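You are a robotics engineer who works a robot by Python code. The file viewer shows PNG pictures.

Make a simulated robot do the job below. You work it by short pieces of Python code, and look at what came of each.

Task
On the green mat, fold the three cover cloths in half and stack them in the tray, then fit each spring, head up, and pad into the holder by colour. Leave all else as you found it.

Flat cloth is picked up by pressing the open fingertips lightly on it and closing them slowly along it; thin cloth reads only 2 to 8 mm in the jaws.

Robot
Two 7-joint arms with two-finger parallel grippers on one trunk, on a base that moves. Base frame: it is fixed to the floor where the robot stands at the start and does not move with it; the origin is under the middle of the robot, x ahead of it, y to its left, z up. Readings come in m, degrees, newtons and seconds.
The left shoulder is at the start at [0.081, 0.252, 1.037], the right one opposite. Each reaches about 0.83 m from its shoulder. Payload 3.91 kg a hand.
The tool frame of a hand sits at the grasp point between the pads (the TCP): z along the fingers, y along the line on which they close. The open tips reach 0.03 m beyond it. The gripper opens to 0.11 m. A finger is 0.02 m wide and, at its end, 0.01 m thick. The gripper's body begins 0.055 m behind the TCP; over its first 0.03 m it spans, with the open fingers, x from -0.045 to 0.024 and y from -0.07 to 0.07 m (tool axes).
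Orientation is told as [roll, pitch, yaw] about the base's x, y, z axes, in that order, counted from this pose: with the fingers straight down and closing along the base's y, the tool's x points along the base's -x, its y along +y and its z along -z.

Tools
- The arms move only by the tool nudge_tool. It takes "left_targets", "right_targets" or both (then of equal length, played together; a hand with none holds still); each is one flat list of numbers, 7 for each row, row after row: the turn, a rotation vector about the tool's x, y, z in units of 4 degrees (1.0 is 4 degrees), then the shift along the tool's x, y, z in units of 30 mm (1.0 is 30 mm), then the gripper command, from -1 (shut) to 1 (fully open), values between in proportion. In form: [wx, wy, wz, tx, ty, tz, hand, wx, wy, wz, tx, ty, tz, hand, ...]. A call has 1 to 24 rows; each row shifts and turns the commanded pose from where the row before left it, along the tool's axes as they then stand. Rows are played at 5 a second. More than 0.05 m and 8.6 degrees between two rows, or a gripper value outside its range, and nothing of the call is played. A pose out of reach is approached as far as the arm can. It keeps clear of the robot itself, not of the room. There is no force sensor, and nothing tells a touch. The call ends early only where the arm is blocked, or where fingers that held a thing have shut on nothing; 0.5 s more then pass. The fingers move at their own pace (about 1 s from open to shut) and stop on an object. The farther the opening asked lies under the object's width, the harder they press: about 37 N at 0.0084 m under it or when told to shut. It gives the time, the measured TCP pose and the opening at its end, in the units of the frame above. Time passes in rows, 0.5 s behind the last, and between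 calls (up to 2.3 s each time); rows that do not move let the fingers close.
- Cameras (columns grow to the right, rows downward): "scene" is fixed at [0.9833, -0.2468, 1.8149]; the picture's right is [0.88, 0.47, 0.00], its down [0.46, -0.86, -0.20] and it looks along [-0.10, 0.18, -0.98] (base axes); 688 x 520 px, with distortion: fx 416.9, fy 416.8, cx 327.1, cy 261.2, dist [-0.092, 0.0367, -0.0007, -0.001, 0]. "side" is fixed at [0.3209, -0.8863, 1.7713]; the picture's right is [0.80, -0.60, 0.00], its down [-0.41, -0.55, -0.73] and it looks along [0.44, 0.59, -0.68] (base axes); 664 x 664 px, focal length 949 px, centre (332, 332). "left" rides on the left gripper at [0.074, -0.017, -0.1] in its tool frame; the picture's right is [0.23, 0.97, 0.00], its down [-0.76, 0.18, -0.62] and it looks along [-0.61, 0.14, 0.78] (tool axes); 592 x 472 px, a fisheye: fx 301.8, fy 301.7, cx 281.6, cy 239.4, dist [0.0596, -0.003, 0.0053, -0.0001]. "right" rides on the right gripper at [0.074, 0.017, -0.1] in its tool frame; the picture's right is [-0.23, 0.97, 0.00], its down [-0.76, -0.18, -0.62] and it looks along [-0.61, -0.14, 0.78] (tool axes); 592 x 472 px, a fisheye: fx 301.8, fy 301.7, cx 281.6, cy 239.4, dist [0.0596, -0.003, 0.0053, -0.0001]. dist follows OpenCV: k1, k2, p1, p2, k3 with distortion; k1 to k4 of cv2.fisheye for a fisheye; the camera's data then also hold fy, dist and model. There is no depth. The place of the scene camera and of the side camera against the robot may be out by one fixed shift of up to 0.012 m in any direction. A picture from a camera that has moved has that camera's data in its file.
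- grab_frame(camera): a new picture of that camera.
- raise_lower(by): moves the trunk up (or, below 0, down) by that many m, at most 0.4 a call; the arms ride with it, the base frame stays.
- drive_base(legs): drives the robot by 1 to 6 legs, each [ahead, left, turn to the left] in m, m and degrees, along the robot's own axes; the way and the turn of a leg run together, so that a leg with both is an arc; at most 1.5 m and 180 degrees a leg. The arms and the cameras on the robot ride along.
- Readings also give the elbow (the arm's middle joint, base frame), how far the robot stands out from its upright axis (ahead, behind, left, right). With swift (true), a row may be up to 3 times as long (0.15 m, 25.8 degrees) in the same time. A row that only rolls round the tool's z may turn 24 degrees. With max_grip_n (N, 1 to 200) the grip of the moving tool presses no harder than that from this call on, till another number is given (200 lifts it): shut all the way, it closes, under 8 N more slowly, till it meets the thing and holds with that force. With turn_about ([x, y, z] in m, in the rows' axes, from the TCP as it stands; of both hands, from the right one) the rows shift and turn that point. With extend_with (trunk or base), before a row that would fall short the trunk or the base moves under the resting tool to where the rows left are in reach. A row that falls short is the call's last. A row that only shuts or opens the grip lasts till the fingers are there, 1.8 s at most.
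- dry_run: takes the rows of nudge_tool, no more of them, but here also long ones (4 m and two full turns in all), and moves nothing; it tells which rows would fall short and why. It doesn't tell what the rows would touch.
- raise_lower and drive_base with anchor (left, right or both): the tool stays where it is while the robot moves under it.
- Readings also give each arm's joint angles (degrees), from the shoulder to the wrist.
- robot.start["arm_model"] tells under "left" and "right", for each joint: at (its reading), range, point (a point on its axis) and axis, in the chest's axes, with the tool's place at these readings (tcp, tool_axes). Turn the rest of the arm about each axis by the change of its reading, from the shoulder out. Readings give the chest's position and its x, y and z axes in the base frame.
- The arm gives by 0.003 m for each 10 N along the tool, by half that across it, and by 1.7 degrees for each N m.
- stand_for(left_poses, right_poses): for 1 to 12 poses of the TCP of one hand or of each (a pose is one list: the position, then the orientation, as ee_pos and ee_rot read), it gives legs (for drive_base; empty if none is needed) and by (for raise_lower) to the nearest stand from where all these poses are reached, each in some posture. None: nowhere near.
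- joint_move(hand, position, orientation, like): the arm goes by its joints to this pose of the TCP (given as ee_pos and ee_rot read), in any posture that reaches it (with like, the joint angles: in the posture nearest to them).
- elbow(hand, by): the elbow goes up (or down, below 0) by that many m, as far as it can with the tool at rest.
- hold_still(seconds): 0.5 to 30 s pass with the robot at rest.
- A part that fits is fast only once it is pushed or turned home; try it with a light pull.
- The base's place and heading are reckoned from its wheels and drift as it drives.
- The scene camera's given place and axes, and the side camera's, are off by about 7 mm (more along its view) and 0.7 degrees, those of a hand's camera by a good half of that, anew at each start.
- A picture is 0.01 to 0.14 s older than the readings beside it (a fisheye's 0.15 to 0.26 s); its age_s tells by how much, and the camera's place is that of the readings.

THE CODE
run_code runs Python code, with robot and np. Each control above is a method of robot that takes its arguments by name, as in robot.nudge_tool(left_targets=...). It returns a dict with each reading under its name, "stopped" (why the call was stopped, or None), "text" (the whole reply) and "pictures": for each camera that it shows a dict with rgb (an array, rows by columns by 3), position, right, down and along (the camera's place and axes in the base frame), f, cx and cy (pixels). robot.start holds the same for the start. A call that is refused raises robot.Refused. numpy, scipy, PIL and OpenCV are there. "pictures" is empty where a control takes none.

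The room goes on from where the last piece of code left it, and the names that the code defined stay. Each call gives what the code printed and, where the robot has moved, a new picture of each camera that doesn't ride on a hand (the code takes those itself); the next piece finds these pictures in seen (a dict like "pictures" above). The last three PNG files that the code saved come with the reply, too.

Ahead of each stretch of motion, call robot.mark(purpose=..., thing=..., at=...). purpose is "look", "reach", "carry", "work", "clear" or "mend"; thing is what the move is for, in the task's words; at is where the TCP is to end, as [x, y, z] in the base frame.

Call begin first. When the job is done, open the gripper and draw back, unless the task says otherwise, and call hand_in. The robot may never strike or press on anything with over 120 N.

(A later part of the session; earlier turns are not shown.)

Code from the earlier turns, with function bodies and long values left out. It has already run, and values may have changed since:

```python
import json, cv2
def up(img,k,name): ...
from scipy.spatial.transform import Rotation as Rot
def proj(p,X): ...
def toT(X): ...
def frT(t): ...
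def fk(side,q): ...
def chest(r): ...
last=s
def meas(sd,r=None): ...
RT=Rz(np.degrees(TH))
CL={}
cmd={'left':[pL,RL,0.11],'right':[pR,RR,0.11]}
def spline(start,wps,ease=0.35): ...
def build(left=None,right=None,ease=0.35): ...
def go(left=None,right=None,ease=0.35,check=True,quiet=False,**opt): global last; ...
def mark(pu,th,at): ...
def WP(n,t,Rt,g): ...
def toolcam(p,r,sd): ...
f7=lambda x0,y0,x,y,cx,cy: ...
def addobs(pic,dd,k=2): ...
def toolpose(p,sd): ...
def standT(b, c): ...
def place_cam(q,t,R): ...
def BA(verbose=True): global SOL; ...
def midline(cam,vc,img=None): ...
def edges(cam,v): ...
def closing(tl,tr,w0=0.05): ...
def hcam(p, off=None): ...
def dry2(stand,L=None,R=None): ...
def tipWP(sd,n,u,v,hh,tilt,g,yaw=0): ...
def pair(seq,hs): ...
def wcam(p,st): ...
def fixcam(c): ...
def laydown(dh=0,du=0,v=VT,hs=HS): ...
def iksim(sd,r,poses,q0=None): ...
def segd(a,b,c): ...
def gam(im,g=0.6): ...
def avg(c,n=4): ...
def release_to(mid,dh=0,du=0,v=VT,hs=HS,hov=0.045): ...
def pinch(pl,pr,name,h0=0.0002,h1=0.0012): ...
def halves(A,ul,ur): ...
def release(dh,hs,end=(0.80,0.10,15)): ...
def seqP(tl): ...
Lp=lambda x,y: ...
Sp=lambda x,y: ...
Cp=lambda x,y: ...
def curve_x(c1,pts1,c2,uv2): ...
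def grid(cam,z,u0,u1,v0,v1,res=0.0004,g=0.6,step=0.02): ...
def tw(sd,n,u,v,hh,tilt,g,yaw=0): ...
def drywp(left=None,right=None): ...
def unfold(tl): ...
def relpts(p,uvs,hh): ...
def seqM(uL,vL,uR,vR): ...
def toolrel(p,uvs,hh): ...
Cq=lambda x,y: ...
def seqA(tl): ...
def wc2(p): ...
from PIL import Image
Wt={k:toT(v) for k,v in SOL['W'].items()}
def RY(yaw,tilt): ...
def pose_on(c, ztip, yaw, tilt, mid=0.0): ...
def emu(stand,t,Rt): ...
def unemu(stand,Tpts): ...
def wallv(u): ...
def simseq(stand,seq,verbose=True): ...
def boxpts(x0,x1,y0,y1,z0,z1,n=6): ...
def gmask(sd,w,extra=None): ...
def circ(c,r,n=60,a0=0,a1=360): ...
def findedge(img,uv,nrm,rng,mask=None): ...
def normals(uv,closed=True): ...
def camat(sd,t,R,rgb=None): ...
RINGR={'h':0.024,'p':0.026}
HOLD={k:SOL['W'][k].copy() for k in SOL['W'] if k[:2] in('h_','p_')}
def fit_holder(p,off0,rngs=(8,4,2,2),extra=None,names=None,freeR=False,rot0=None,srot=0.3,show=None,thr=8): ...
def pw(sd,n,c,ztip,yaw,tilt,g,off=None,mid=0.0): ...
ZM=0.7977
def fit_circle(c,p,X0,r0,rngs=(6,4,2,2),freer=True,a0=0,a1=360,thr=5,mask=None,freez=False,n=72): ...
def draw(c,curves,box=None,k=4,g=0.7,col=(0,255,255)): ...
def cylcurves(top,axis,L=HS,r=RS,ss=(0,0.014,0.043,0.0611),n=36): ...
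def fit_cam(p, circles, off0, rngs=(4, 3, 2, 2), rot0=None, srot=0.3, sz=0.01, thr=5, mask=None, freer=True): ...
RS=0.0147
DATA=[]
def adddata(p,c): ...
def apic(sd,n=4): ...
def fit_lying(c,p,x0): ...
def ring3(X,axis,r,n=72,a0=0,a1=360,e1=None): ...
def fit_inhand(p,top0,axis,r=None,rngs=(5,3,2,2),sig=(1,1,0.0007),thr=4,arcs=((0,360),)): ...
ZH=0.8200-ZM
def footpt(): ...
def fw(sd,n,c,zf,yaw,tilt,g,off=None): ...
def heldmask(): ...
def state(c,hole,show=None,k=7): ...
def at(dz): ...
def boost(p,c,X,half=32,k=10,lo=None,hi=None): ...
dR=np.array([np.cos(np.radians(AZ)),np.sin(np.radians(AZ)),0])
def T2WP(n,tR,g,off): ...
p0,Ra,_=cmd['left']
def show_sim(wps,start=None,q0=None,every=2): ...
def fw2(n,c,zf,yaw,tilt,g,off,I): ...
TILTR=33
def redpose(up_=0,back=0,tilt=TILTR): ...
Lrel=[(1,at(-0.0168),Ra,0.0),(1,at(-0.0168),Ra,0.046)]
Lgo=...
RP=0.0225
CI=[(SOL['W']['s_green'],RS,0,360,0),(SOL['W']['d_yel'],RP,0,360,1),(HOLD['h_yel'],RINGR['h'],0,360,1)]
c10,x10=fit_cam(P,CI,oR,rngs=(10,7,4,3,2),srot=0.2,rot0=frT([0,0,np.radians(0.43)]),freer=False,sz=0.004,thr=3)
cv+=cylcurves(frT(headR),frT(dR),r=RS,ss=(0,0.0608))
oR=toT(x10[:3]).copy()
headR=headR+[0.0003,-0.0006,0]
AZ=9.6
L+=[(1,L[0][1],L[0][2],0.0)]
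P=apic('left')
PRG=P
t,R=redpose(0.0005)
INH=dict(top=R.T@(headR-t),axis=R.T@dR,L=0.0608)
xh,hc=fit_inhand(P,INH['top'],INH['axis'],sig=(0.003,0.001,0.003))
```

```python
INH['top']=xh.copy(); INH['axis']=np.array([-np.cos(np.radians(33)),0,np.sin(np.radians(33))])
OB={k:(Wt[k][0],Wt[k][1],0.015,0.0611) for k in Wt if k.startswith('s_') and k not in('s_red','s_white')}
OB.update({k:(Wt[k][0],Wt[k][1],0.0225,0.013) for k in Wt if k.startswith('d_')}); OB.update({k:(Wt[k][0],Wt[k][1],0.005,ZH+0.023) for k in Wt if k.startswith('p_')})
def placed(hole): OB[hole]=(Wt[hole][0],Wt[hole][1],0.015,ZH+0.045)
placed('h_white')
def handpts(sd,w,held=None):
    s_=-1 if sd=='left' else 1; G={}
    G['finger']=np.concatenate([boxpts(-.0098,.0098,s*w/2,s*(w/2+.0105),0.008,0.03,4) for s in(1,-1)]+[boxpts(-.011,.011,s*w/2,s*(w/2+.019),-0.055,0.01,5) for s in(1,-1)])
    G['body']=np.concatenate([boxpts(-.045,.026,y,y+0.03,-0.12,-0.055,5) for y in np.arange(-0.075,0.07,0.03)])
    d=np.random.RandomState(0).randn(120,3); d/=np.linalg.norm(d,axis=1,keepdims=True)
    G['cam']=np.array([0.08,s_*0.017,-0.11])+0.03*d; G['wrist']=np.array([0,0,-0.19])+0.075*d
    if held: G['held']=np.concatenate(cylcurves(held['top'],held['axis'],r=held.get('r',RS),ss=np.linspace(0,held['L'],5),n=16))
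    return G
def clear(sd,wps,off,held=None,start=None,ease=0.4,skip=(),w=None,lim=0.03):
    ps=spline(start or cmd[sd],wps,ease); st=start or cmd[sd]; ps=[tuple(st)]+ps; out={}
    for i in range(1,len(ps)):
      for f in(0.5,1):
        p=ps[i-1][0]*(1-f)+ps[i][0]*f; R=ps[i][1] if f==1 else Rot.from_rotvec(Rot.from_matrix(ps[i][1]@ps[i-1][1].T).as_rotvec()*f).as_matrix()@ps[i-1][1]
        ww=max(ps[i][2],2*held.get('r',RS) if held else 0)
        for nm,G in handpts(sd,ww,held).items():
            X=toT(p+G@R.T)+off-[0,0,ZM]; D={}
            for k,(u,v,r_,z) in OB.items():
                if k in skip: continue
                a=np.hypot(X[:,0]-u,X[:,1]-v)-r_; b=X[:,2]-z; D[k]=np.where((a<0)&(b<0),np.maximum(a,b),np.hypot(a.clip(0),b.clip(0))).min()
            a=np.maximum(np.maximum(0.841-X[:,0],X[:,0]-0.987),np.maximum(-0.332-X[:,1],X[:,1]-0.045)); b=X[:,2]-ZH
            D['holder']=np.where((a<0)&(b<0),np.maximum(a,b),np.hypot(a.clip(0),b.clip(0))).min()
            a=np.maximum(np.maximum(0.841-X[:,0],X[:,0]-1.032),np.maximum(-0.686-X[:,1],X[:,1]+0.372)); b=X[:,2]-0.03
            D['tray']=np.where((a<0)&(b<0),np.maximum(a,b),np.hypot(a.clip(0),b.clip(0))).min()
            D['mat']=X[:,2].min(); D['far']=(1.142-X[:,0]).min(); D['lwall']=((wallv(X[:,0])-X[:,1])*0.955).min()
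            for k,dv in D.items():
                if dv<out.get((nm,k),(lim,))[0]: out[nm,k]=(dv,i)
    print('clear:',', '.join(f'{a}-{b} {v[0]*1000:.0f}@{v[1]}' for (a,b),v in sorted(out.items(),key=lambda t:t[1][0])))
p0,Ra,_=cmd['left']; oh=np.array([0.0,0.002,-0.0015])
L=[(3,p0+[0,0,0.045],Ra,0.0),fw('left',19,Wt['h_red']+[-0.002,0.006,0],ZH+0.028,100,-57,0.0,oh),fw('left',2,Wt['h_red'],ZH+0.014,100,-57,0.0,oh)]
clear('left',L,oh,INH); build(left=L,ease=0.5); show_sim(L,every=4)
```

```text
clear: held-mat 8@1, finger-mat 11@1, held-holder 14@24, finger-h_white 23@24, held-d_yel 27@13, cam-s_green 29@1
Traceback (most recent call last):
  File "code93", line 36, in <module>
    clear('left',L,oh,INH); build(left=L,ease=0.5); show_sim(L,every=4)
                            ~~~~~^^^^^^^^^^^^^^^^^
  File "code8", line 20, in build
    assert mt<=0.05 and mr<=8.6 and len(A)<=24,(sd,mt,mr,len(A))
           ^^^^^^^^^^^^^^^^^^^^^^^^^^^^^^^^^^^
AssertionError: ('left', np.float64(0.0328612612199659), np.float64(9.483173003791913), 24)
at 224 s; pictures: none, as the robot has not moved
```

```python
end=fw('left',2,Wt['h_red'],ZH+0.014,100,-57,0.0,oh); pre=fw('left',19,Wt['h_red']+[-0.002,0.006,0],ZH+0.028,100,-57,0.0,oh)
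rv=Rot.from_matrix(end[2]@Ra.T).as_rotvec(); print(np.degrees(np.linalg.norm(rv)))
sl=lambda f:Rot.from_rotvec(rv*f).as_matrix()@Ra
a_=p0+[0,0,0.045]; mix=lambda f,dz=0:a_*(1-f)+pre[1]*f+[0,0,dz]
L=[(3,a_,sl(0.04),0.0),(4,mix(0.18,0.008),sl(0.245),0.0),(11,mix(0.82,0.008),sl(0.82),0.0),(4,pre[1],sl(0.99),0.0),end]
clear('left',L,oh,INH,ease=0.5)
mark('mend','red spring',L[-1][1])
r=go(left=L,ease=0.5)
P=apic('left')
c8,x8=fit_holder(P,oh,rngs=(8,6,4,3,2,2),extra=heldmask(),rot0=frT([0,0,np.radians(0.4)]),show='a.png')
xh2,hc=fit_inhand(P,INH['top'],INH['axis'],sig=(0.003,0.001,0.003)); e,a=state(c8,'h_red','b.png')
```

```text
120.23120819410126
clear: held-mat 8@1, finger-mat 11@1, held-holder 14@24, finger-h_white 23@24, held-d_yel 29@12, cam-s_green 29@1
t 229.6 stopped None base [0.281, -0.2421, -12.2] chest [0.3472, -0.2585, 1.0502]
  left T [ 0.9548 -0.088   0.8957] rot [-0.5, 56.9, 87.5] err mm [-0.8  0.4 -0.5] deg 0.32 w 0.0292 elb [0.686 0.26  1.029] q [122.0, 39.6, -94.3, 83.4, -44.9, 43.4, -58.7]
  right T [ 0.874  -0.5434  0.9265] rot [0.1, 0.1, -27.1] err mm [-0.2  1.3 -0. ] deg 0.21 w 0.05 elb [ 0.608 -0.697  1.086] q [137.7, 57.4, -96.5, 93.2, -82.0, 95.0, -129.3]
holder fit off mm [-1.36  4.48 -2.31] rot [0.28 0.27 0.14] dr [ 0.   -0.01] n 272 med px 0.19 ['h_black', 'h_pur', 'h_red', 'p_hard', 'p_mid', 'p_soft']
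in hand mm [10.53  0.35 16.42] n 72 med 0.15
foot - hole mm [-2.96  3.59 12.12] axis lean deg (u,v) [-0.    0.36]
at 230 s; pictures: scene, side, a.png, b.png
```

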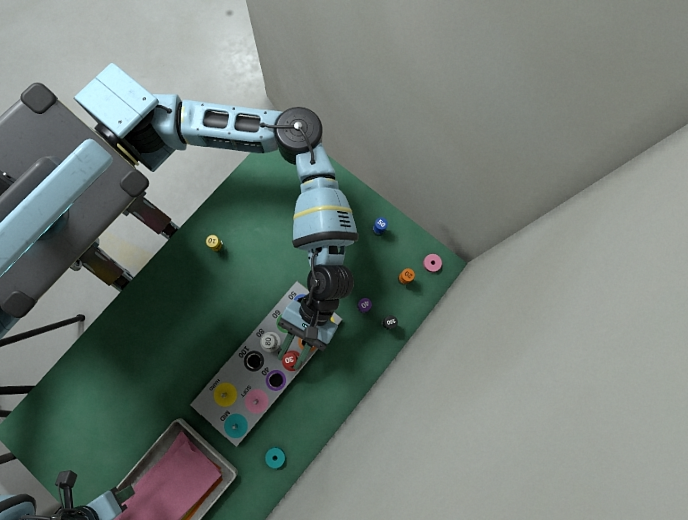

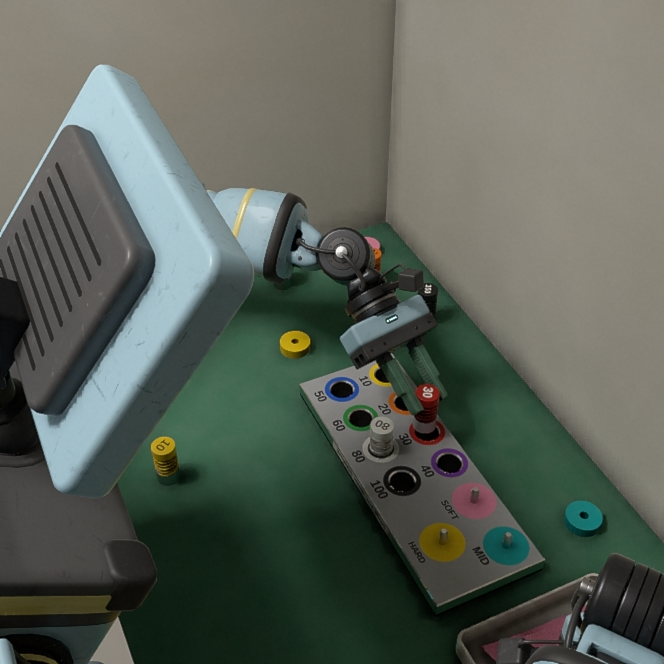

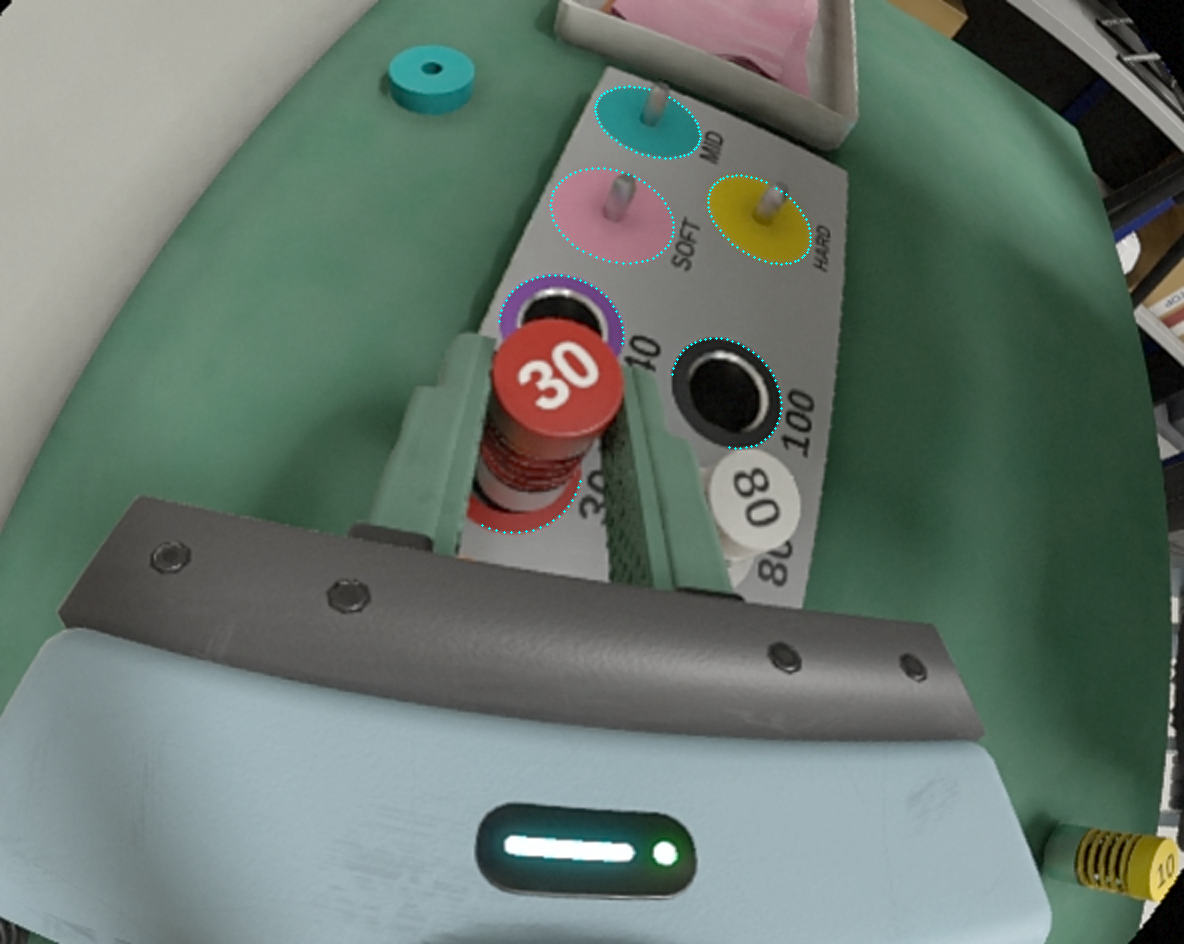

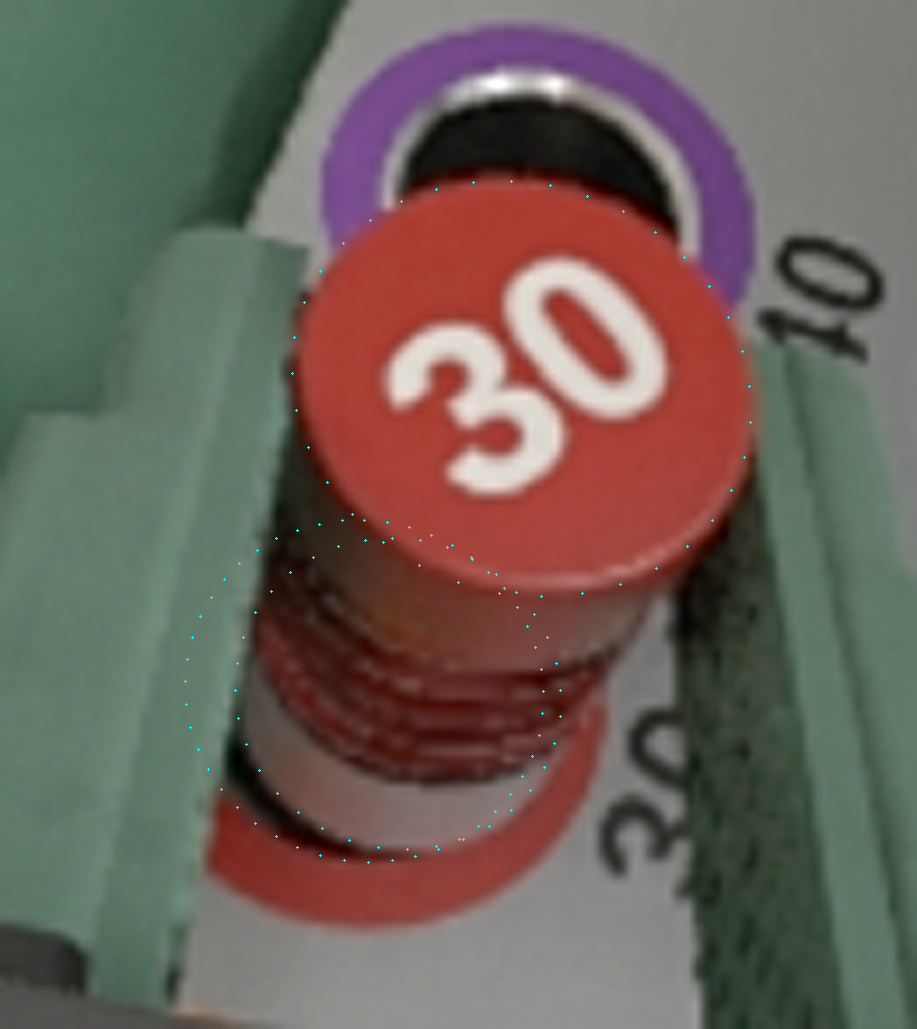

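```python
adddata(P,c8)
def insert(sd,e,name,bias=(0,0),depth=0.016,over=0.003,purpose='carry',rot=None):
    global at,Ra
    p0,Ra,_=cmd[sd]; pm,_=meas(sd)
    base=np.array([p0[0],p0[1],0])+frT([-e[0]+bias[0],-e[1]+bias[1],0]); z0=pm[2]-e[2]
    def at(dz): return base+[0,0,z0+dz]
    L=[(2,at(0.0055),Ra,0.0),(2,at(-0.003),Ra,0.0),(3,at(-depth-over),Ra,0.0)]
    mark(purpose,name,at(-depth))
    r=go(**{sd:L},ease=0.5,quiet=True); pm,_=meas(sd)
    print('stopped',r['stopped'],'depth by readings mm',round((z0-pm[2])*1000,1),'err mm',(toT(pm-cmd[sd][0])*1000).round(1),'w',r[sd+'_grip_width'])
    return r
r=insert('left',e,'red spring',bias=(0.0003,-0.0002),purpose='mend')
P=apic('left')
c9,x9=fit_holder(P,toT(x8[:3]),rngs=(4,3,2,2),extra=heldmask(),rot0=frT([0,0,np.radians(0.4)]),show='a.png')
xh2,hc=fit_inhand(P,INH['top'],INH['axis'],sig=(0.003,0.001,0.003)); state(c9,'h_red','b.png'); print('top above holder',(c9['t']+c9['R']@xh2)[2]-0.82)
```

```text
stopped None depth by readings mm 16.4 err mm [-1.1  1.2  2.6] w 0.0292
holder fit off mm [-1.34  4.44 -2.58] rot [0.46 0.41 0.04] dr [ 0.01 -0.2 ] n 304 med px 0.17 ['h_black', 'h_pur', 'h_red', 'h_white', 'p_hard', 'p_mid', 'p_soft']
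in hand mm [10.47  0.39 16.46] n 72 med 0.2
foot - hole mm [ -0.21   0.13 -16.5 ] axis lean deg (u,v) [-0.3   0.03]
top above holder 0.044051083035411276
at 231 s; pictures: scene, side, a.png, b.png
```

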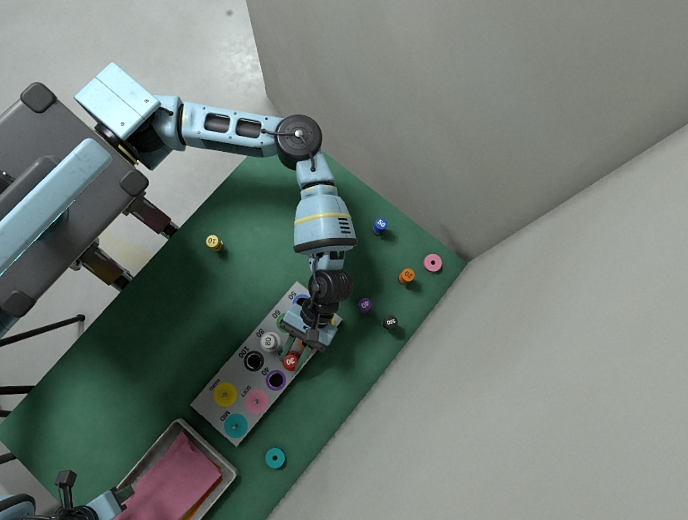

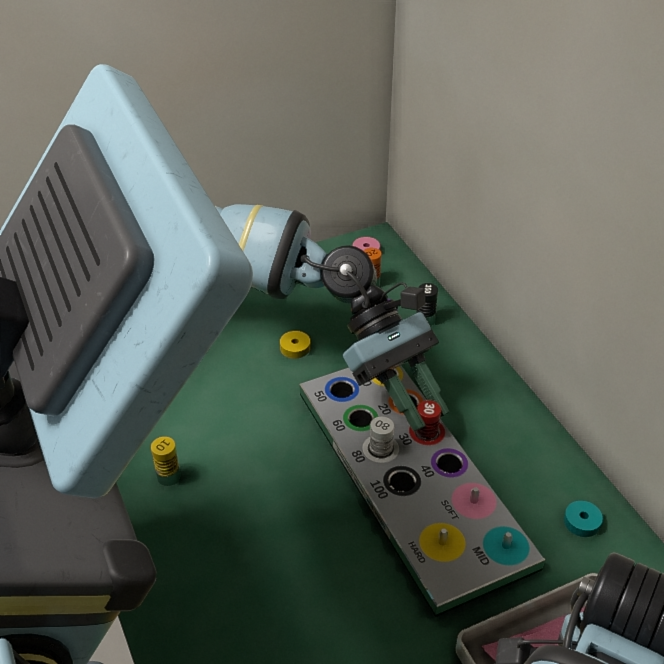

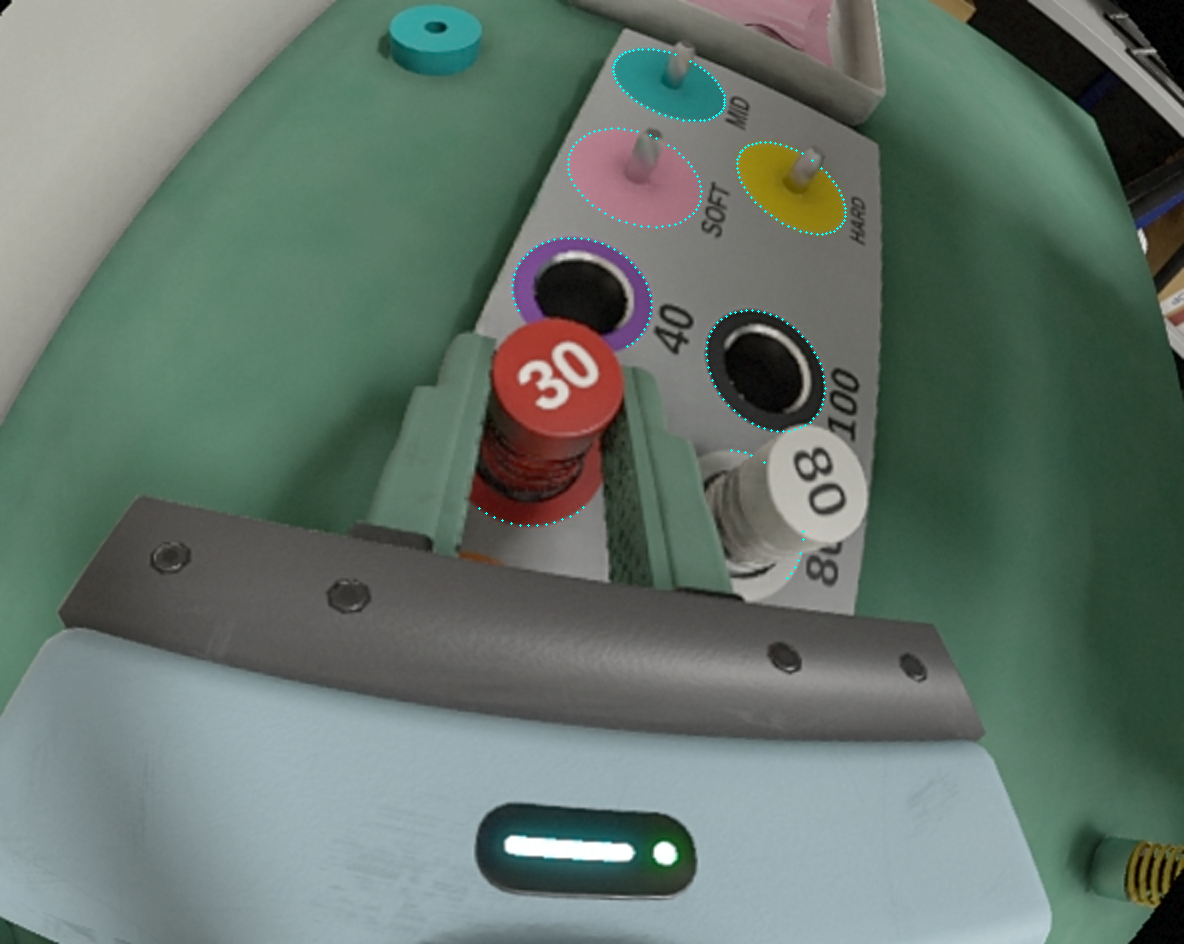

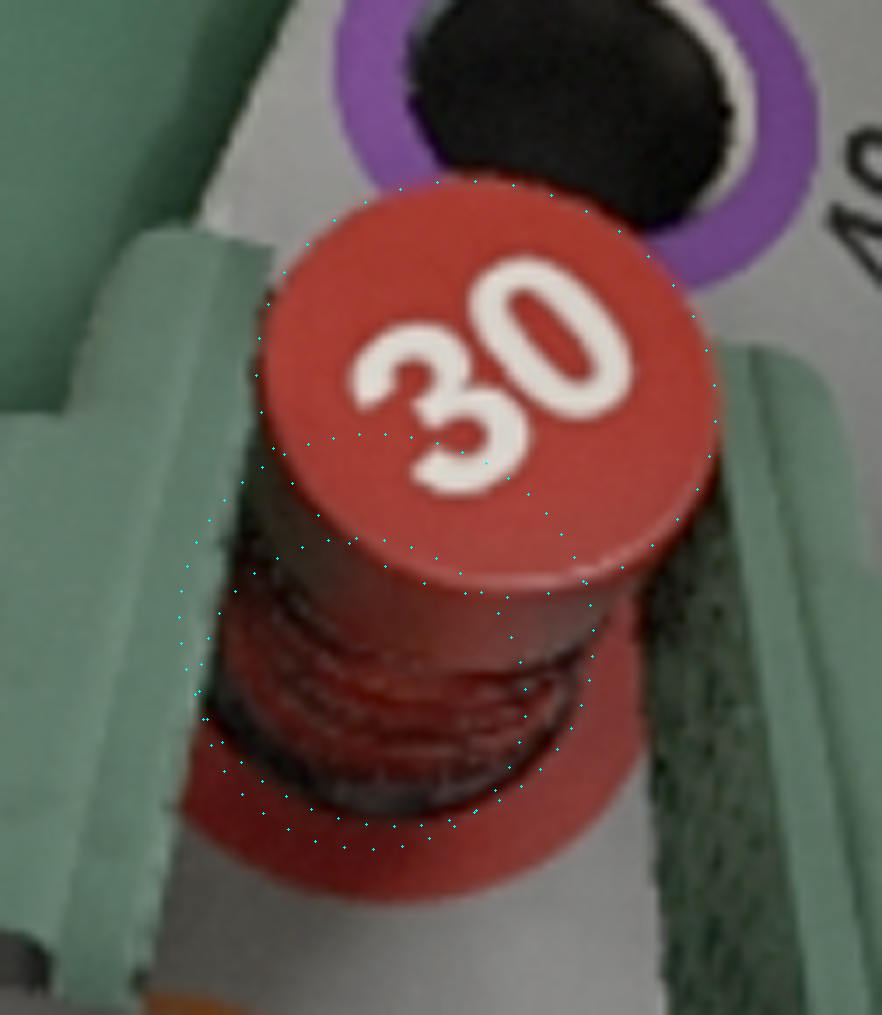

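```python
placed('h_red')
DATA.append(('left',np.array(PRG['q']),)+toolpose(PRG,'left')+(toolpose(PRG,'left')[0]+frT(oR),Rot.from_rotvec(frT([0,0,np.radians(.5)])).as_matrix()@toolpose(PRG,'left')[1]))
def Jmodel(sd,q,t,R):
    cp,cR=chest(last); t0,R0_,_=fk(sd,q); J=np.zeros((6,6+7+6)); b=np.r_[last['robot x, y, heading'][:2],0.8]
    J[:3,:3]=np.eye(3)
    for i in range(3): a=np.eye(3)[i]; J[:3,3+i]=np.cross(a,t-b); J[3:,3+i]=a
    for i in range(7):
        dq=np.array(q,float);dq[i]+=0.01;t2,R2,_=fk(sd,dq); k=1/np.radians(0.01); J[:3,6+i]=cR@(t2-t0)*k; J[3:,6+i]=cR@Rot.from_matrix(R2@R0_.T).as_rotvec()*k
    J[:3,13:16]=R; J[3:,16:19]=R; return J
PRI=np.r_[0.006,0.006,0.002,np.radians([0.1,0.1,0.5]),np.radians([0.25]*7),[0.001]*3,np.radians([0.2]*3)]
def fitmodel(sd='left'):
    A=[];y=[]
    for s_,q,t0,R0_,t,R in DATA:
        if s_!=sd: continue
        w=1/np.r_[[0.0005]*3,[np.radians(0.25)]*3]; A.append(Jmodel(sd,q,t0,R0_)*w[:,None]); y.append(np.r_[t-t0,Rot.from_matrix(R@R0_.T).as_rotvec()]*w)
    A=np.concatenate(A);y=np.concatenate(y); th=np.linalg.solve(A.T@A+np.diag(1/PRI**2),A.T@y); return th,(A@th-y).reshape(-1,6)
def predoff(sd,t,Rt):
    th,_=fitmodel(sd); p=frT(t);R=RT@Rt; q=iksim(sd,last,spline(cmd[sd],[(10,p,R,0)]))[-1][0]; d=Jmodel(sd,q,p,R)@th
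    return toT(d[:3]),d[3:]
print(fitmodel()[1].round(1))
def release_reach(sd,name,nxt,key,yaw,tilt,n,ztip=0.076,g=0.055,wopen=0.046,rise=0.04,via=None,dry=False,depth=0.016,ease=0.45,midz=0.012):
    global POFF,PROT
    Rc=cmd[sd][1]; c=Wt[key]; POFF,PROT=predoff(sd,*pose_on(c,ztip,yaw,tilt)); print('pred off',(POFF*1000).round(1))
    pr=meas(sd)[0]; pr=np.r_[cmd[sd][0][:2],pr[2]-0.0008]
    end=pw(sd,3,c,ztip,yaw,tilt,g,POFF); a_=pr+[0,0,rise]; rv=Rot.from_matrix(end[2]@Rc.T).as_rotvec(); sl=lambda f:Rot.from_rotvec(rv*f).as_matrix()@Rc
    mix=lambda f,dz=0:a_*(1-f)+end[1]*f+[0,0,dz]; n1=n//2
    L=[(3,a_,Rc,wopen),(n1,mix(0.5,midz)+(0 if via is None else frT(via)),sl(0.5),(wopen+g)/2),(n-n1,end[1],end[2],g)]
    clear(sd,L,POFF,start=[pr,Rc,wopen],ease=ease,lim=0.02)
    sv=cmd[sd]; cmd[sd]=[pr,Rc,wopen]
    try: build(**{sd:L},ease=ease)
    finally: cmd[sd]=sv
    if dry: print(drywp(**{sd:L})); return
    mark('clear',name,a_); go(**{sd:[(1,pr,Rc,0.0),(1,pr,Rc,wopen)]},ease=1,quiet=True)
    mark('reach',nxt,end[1]); return go(**{sd:L},ease=ease)
release_reach('left','red spring','blue spring','s_blue',45,0,16,dry=True,rise=0.045)
```

```text
[[-0.2 -0.8 -1.2  0.9  0.3  0.3]
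 [ 1.8  0.7  0.1 -0.1  0.7 -0.2]
 [ 0.6  0.5  0.5  0.1 -0.6  0.1]
 [-0.5 -0.9  0.4 -0.9 -0.4  0.4]
 [-1.7  0.6  0.4 -0.4  0.4 -0. ]]
pred off [-4.7  2.  -2.4]
clear: finger-h_red 6@1, finger-h_white 7@1, finger-s_blue 15@18
OK
at 231 s; pictures: scene, side
```

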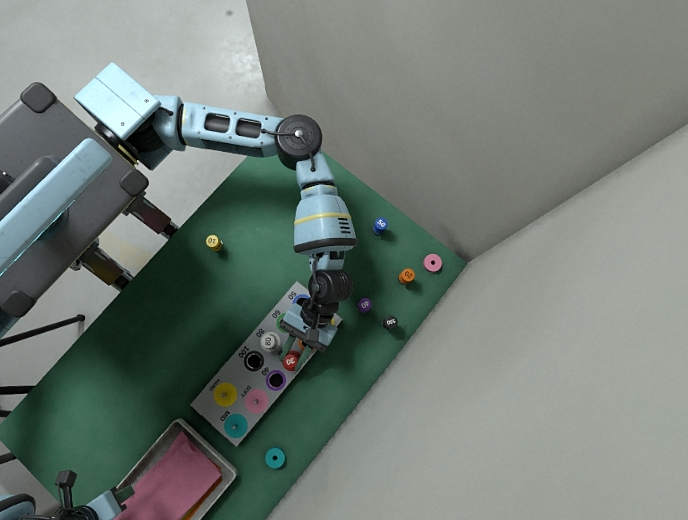

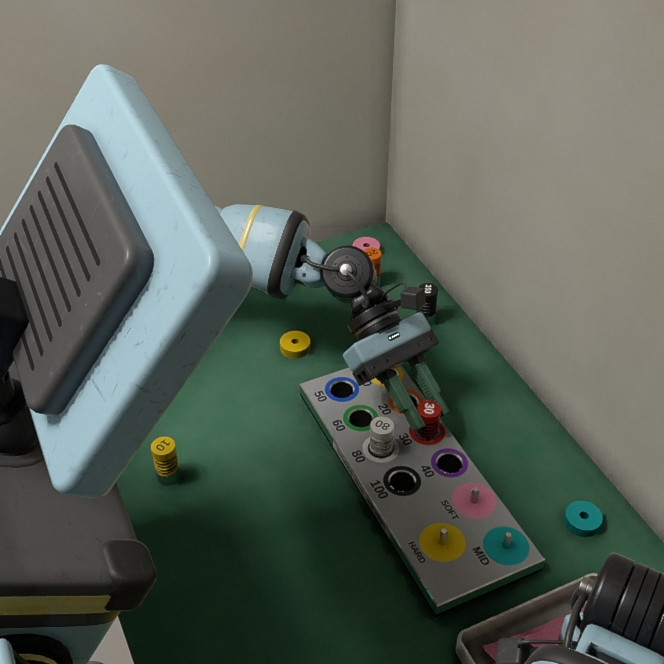

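```python
r=release_reach('left','red spring','blue spring','s_blue',45,0,16,rise=0.045,wopen=0.043,ztip=0.078)
def look_spring(key,show='a.png',others=()):
    global P,CL,OL,SP
    P=apic('left'); t0,R0_=toolpose(P,'left'); CL=camat('left',t0+frT(POFF),Rot.from_rotvec(PROT).as_matrix()@R0_,P['rgb'])
    x,m,n=fit_circle(CL,P,SOL['W'][key],RS,rngs=(8,6,4,2,2),freer=False)
    x2,m2,n2=fit_circle(CL,P,x[:3],RS,rngs=(2,2),freer=False,freez=True)
    print(key,'shift mm',((toT(x[:3])-Wt[key])*1000).round(1),'med',round(m,2),'n',n,'| free z',((toT(x2[:3])-Wt[key])*1000).round(1),round(m2,2))
    SP=toT(x[:3]); im=cv2.resize(gam(P['rgb'],0.7),None,fx=2,fy=2,interpolation=cv2.INTER_CUBIC)
    for cv in cylcurves(x[:3],[0,0,-1],r=RS,ss=(0,0.0605)):
        for a in proj(CL,cv): cv2.circle(im,tuple((a*2+.5).round().astype(int)),1,(0,255,255),-1)
    Image.fromarray(im[:640]).save(show)
look_spring('s_blue')
```

```text
pred off [-4.7  2.  -2.4]
clear: finger-h_red 4@1, finger-h_white 9@1, finger-s_blue 17@18
t 236.3 stopped None base [0.281, -0.2421, -12.2] chest [0.3475, -0.2585, 1.0477]
  left T [0.9182 0.2743 0.9084] rot [-0.1, -0.1, 33.1] err mm [-1.6  0.3  0.3] deg 0.15 w 0.055 elb [0.614 0.33  1.092] q [141.6, 55.9, -107.8, 73.1, -79.7, 90.0, -119.1]
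  right T [ 0.8737 -0.5435  0.9266] rot [0.1, 0.1, -27.1] err mm [-0.5  1.2  0.1] deg 0.21 w 0.05 elb [ 0.609 -0.697  1.084] q [138.0, 57.4, -96.3, 93.2, -81.9, 95.3, -129.3]
s_blue shift mm [-0.2  1.4  0. ] med 0.13 n 71 | free z [-0.4  1.1  0.7] 0.09
at 236 s; pictures: scene, side, a.png
```

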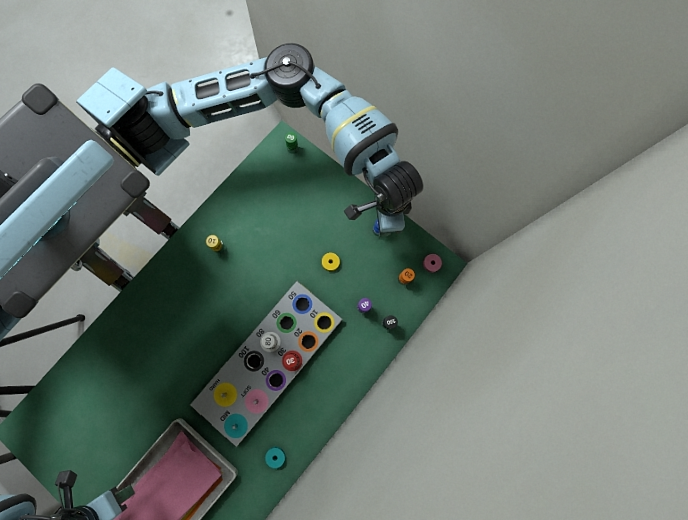

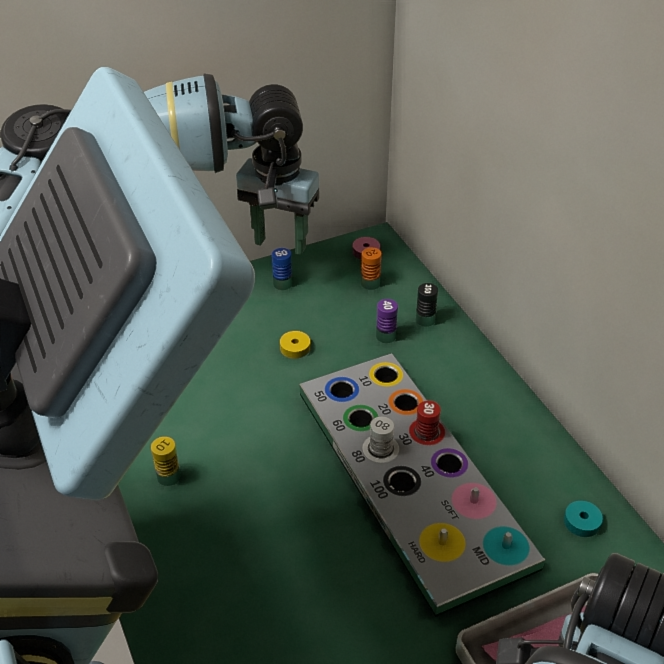

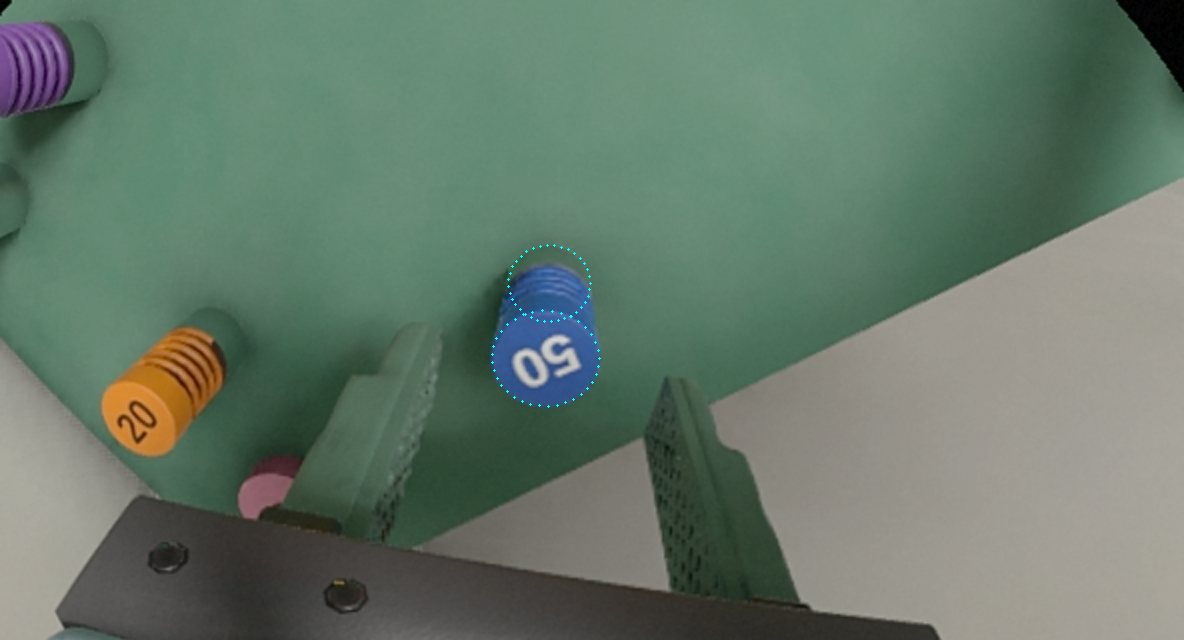

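```python
def grasp_spring(key,name,yaw,tilt):
    global INH,P
    p0,Rc,g=cmd['left']; pm,_=meas('left'); terr=np.r_[(pm-p0)[:2],0]*0.6
    w=pw('left',4,SP,0.049,yaw,tilt,0.05,POFF,mid=0.010); w=(4,w[1]-terr,w[2],0.05)
    mark('reach',name,w[1]); r=go(left=[w,(1,w[1],w[2],0.0)],ease=0.5,quiet=True); print('grip',r['left_grip_width'],r['stopped'])
    assert 0.027<r['left_grip_width']<0.032
    OB.pop(key,None)
    P=apic('left'); t0,R0_=toolpose(P,'left'); t=t0+frT(POFF); R=Rot.from_rotvec(PROT).as_matrix()@R0_
    top=R.T@(frT(SP)-t); top[1]=0.0002; ax=R.T@np.array([0,0,-1.]); ax[1]=0; ax/=np.linalg.norm(ax)
    xh,hc=fit_inhand(P,top,ax,sig=(0.002,0.001,0.001),rngs=(4,3,2,2)); INH=dict(top=xh,axis=ax,L=0.0605); print('expected',(top*1000).round(1),'axis',ax.round(3))
def carry_spring(hole,name,yaw,tilt,n,lift=0.045,via=None,zmid=0.06,dry=False,pre=(0,0.006),zpre=0.028):
    global P,POFF,PROT,c8,x8,e,a
    p0,Rc,_=cmd['left']; c=Wt[hole]; R=RY(yaw,tilt); POFF,PROT=predoff('left',np.array([c[0],c[1],ZM+ZH+0.014])-R@footpt(),R); print('pred off',(POFF*1000).round(1))
    end=fw('left',2,c,ZH+0.013,yaw,tilt,0.0,POFF); pr=fw('left',1,c+[pre[0],pre[1],0],ZH+zpre,yaw,tilt,0.0,POFF)
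    rv=Rot.from_matrix(end[2]@Rc.T).as_rotvec(); sl=lambda f:Rot.from_rotvec(rv*f).as_matrix()@Rc
    a_=p0+[0,0,lift]; m=(a_+pr[1])/2+(0 if via is None else frT(via)); m[2]=p0[2]+zmid; n1=n//2
    L=[(3,a_,Rc,0.0),(n1,m,sl(0.5),0.0),(n-n1,pr[1],pr[2],0.0),(2 if zpre<0.04 else 3,)+end[1:]]
    clear('left',L,POFF,INH,lim=0.025); build(left=L,ease=0.4)
    if dry: print(drywp(left=L)); return
    mark('carry',name,end[1]); r=go(left=L,ease=0.4,quiet=True); print('w',r['left_grip_width'],'err',(toT(meas('left')[0]-cmd['left'][0])*1000).round(1),'q',r['left_joint angles'])
    look_hole(hole)
def occl(c_t,c_R):
    return [ (frT(np.concatenate([circ([u,v,ZM+z_],r_+0.001,16) for z_ in(ZH,z)]))-c_t)@c_R for k,(u,v,r_,z) in OB.items() if k.startswith('h_') or k.startswith('on_')]
def look_hole(hole,add=True):
    global P,c8,x8,e,a
    P=apic('left'); t0,R0_=toolpose(P,'left')
    c8,x8=fit_holder(P,POFF,rngs=(5,4,3,2,2),extra=heldmask()+occl(t0+frT(POFF),R0_),rot0=PROT,show='a.png')
    if add: adddata(P,c8)
    xh2,hc=fit_inhand(P,INH['top'],INH['axis'],sig=(0.002,0.001,0.001),rngs=(3,2,2)); INH['top']=(INH['top']+xh2)/2
    e,a=state(c8,hole,'b.png',k=6)
grasp_spring('s_blue','blue spring',45,0)
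carry_spring('h_blue','blue spring',45,0,10)
```

```text
grip 0.029 None
in hand mm [ 0.18 -0.06  8.01] n 69 med 0.21
expected [-0.5  0.2  7.9] axis [-0.002  0.     1.   ]
pred off [-2.3  2.5 -1.7]
clear: held-mat 8@1, held-holder 13@15
w 0.029 err [-1.3  0.2 -0.8] q [140.3, 35.6, -104.2, 91.8, -76.5, 85.1, -80.9]
holder fit off mm [-2.4   2.1  -2.52] rot [-0.02  0.08  0.16] dr [-0.  0.] n 275 med px 0.17 ['h_blue', 'h_green', 'h_or', 'h_pur', 'h_red', 'h_white', 'h_yel']
in hand mm [-0.52  0.13  9.22] n 71 med 0.15
foot - hole mm [-1.88  0.17 11.14] axis lean deg (u,v) [-0.04 -0.21]
at 242 s; pictures: scene, side, a.png, b.png
```

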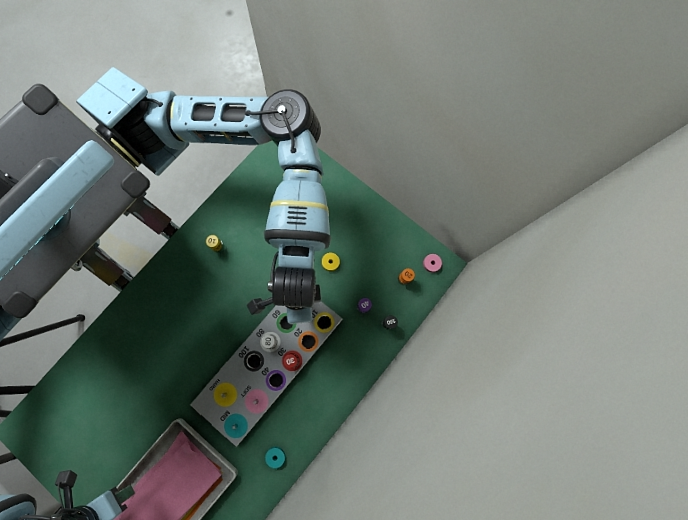

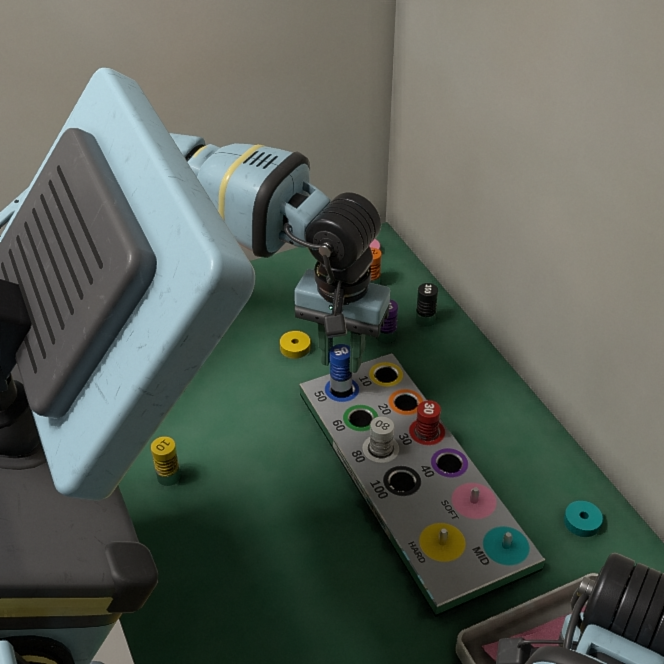

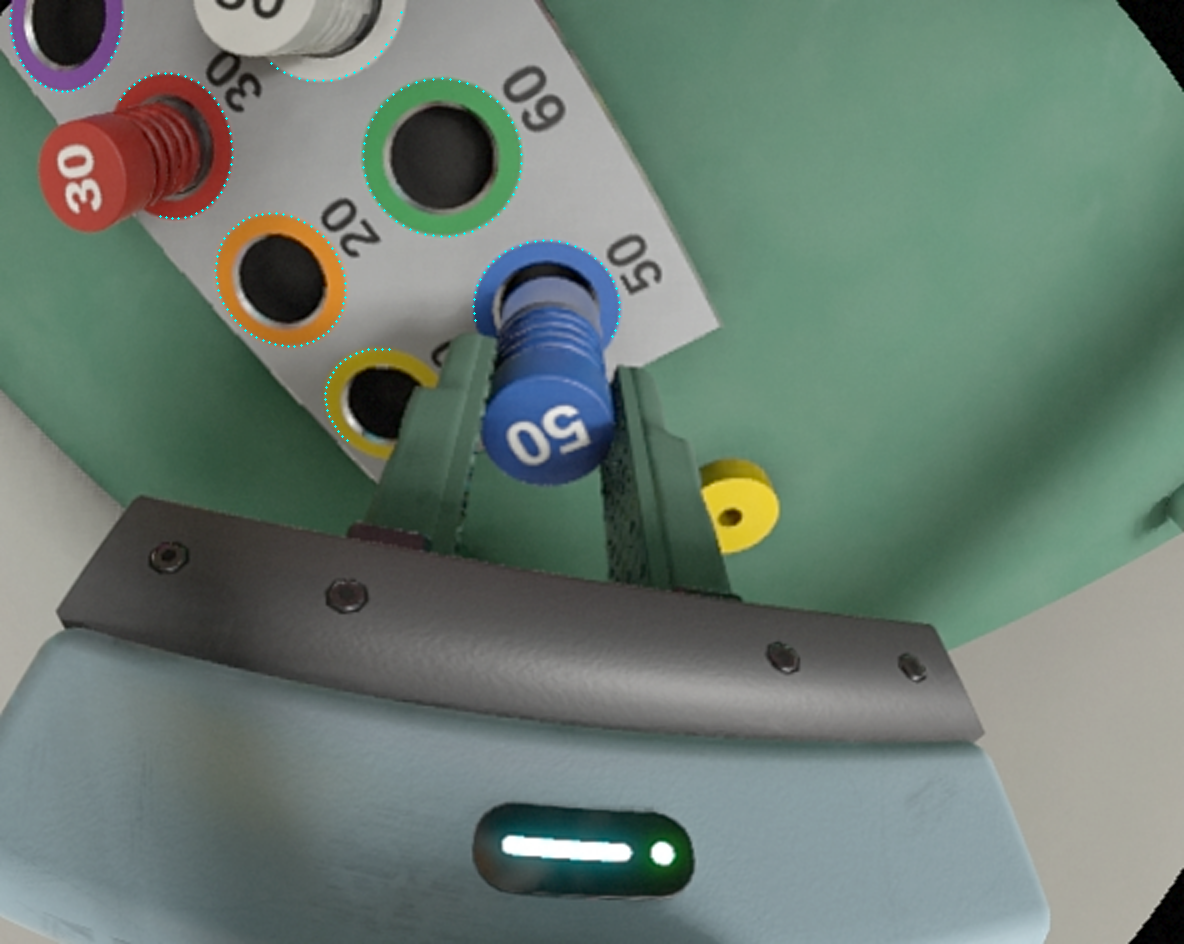

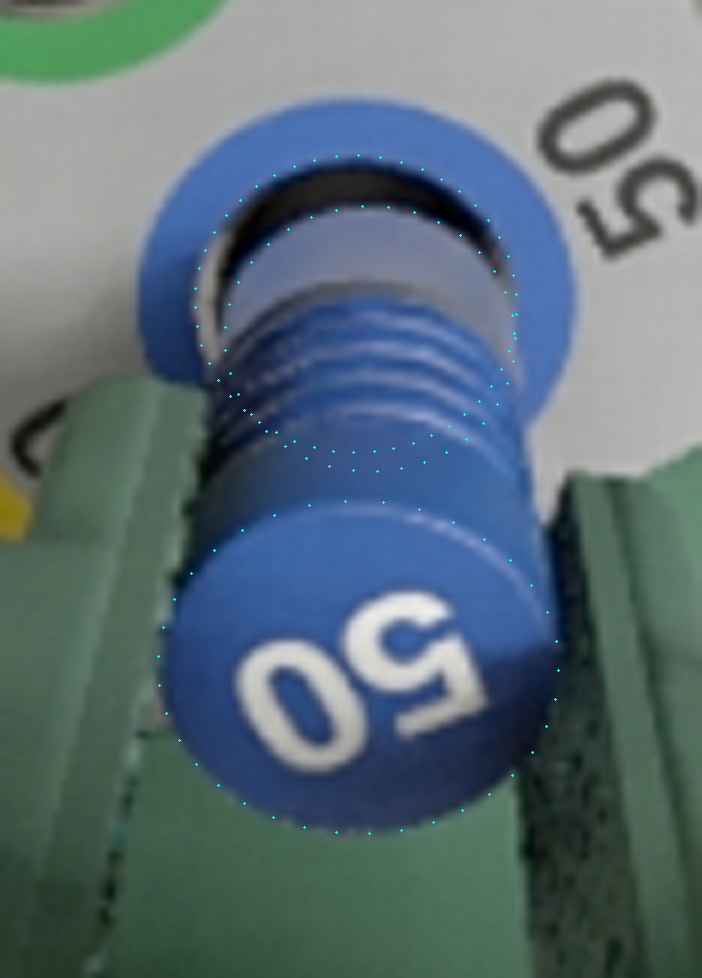

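```python
def seat(hole,name,bias=(0,0)):
    global P
    pm,_=meas('left'); z0=pm[2]-e[2]
    r=insert('left',e,name,bias=bias); d=z0-meas('left')[0][2]
    Pq=apic('left',3); t0,R0_=toolpose(Pq,'left')
    c9,x9=fit_holder(Pq,toT(x8[:3]),rngs=(4,3,2,2),extra=heldmask()+occl(t0+x8[:3],R0_),rot0=x8[3:6])
    xh2,hc=fit_inhand(Pq,INH['top'],INH['axis'],sig=(0.002,0.001,0.001),rngs=(3,2,2)); state(c9,hole,'c.png',k=5); top=(c9['t']+c9['R']@xh2)[2]-0.82; print('top above holder',round(top,4))
    assert 0.0145<d<0.0185 and top<0.0468 and r['stopped'] is None
    placed(hole)
seat('h_blue','blue spring',bias=(-0.0002,0))
r=release_reach('left','blue spring','green spring','s_green',45,0,13,ztip=0.078)
look_spring('s_green')
```

```text
stopped None depth by readings mm 16.8 err mm [-1.1  0.8  2.2] w 0.029
holder fit off mm [-2.12  2.22 -2.09] rot [-0.05  0.05  0.08] dr [-0.  0.] n 247 med px 0.19 ['h_blue', 'h_green', 'h_or', 'h_pur', 'h_red', 'h_white', 'h_yel']
in hand mm [-0.53  0.11  9.22] n 71 med 0.14
foot - hole mm [  0.3    0.36 -16.62] axis lean deg (u,v) [ 0.02 -0.24]
top above holder 0.0432
pred off [-4.7 -1.7 -3.5]
clear: finger-h_blue 5@1, finger-s_green 18@16
t 247.7 stopped None base [0.2809, -0.2421, -12.2] chest [0.3476, -0.2583, 1.0471]
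  left T [0.6038 0.3097 0.9089] rot [-0.2, 0.1, 33.0] err mm [-1.9  0.7 -0.3] deg 0.23 w 0.0548 elb [0.317 0.391 1.016] q [137.0, 111.9, -86.4, 132.5, -82.5, 104.9, -113.5]
  right T [ 0.8738 -0.5435  0.9267] rot [0.1, 0.1, -27.1] err mm [-0.4  1.2  0.2] deg 0.21 w 0.05 elb [ 0.609 -0.697  1.084] q [138.1, 57.4, -96.3, 93.1, -81.9, 95.4, -129.2]
s_green shift mm [-2.4  0.6 -0. ] med 0.15 n 71 | free z [-1.7  1.6 -2.4] 0.17
at 248 s; pictures: scene, side, c.png, a.png
```

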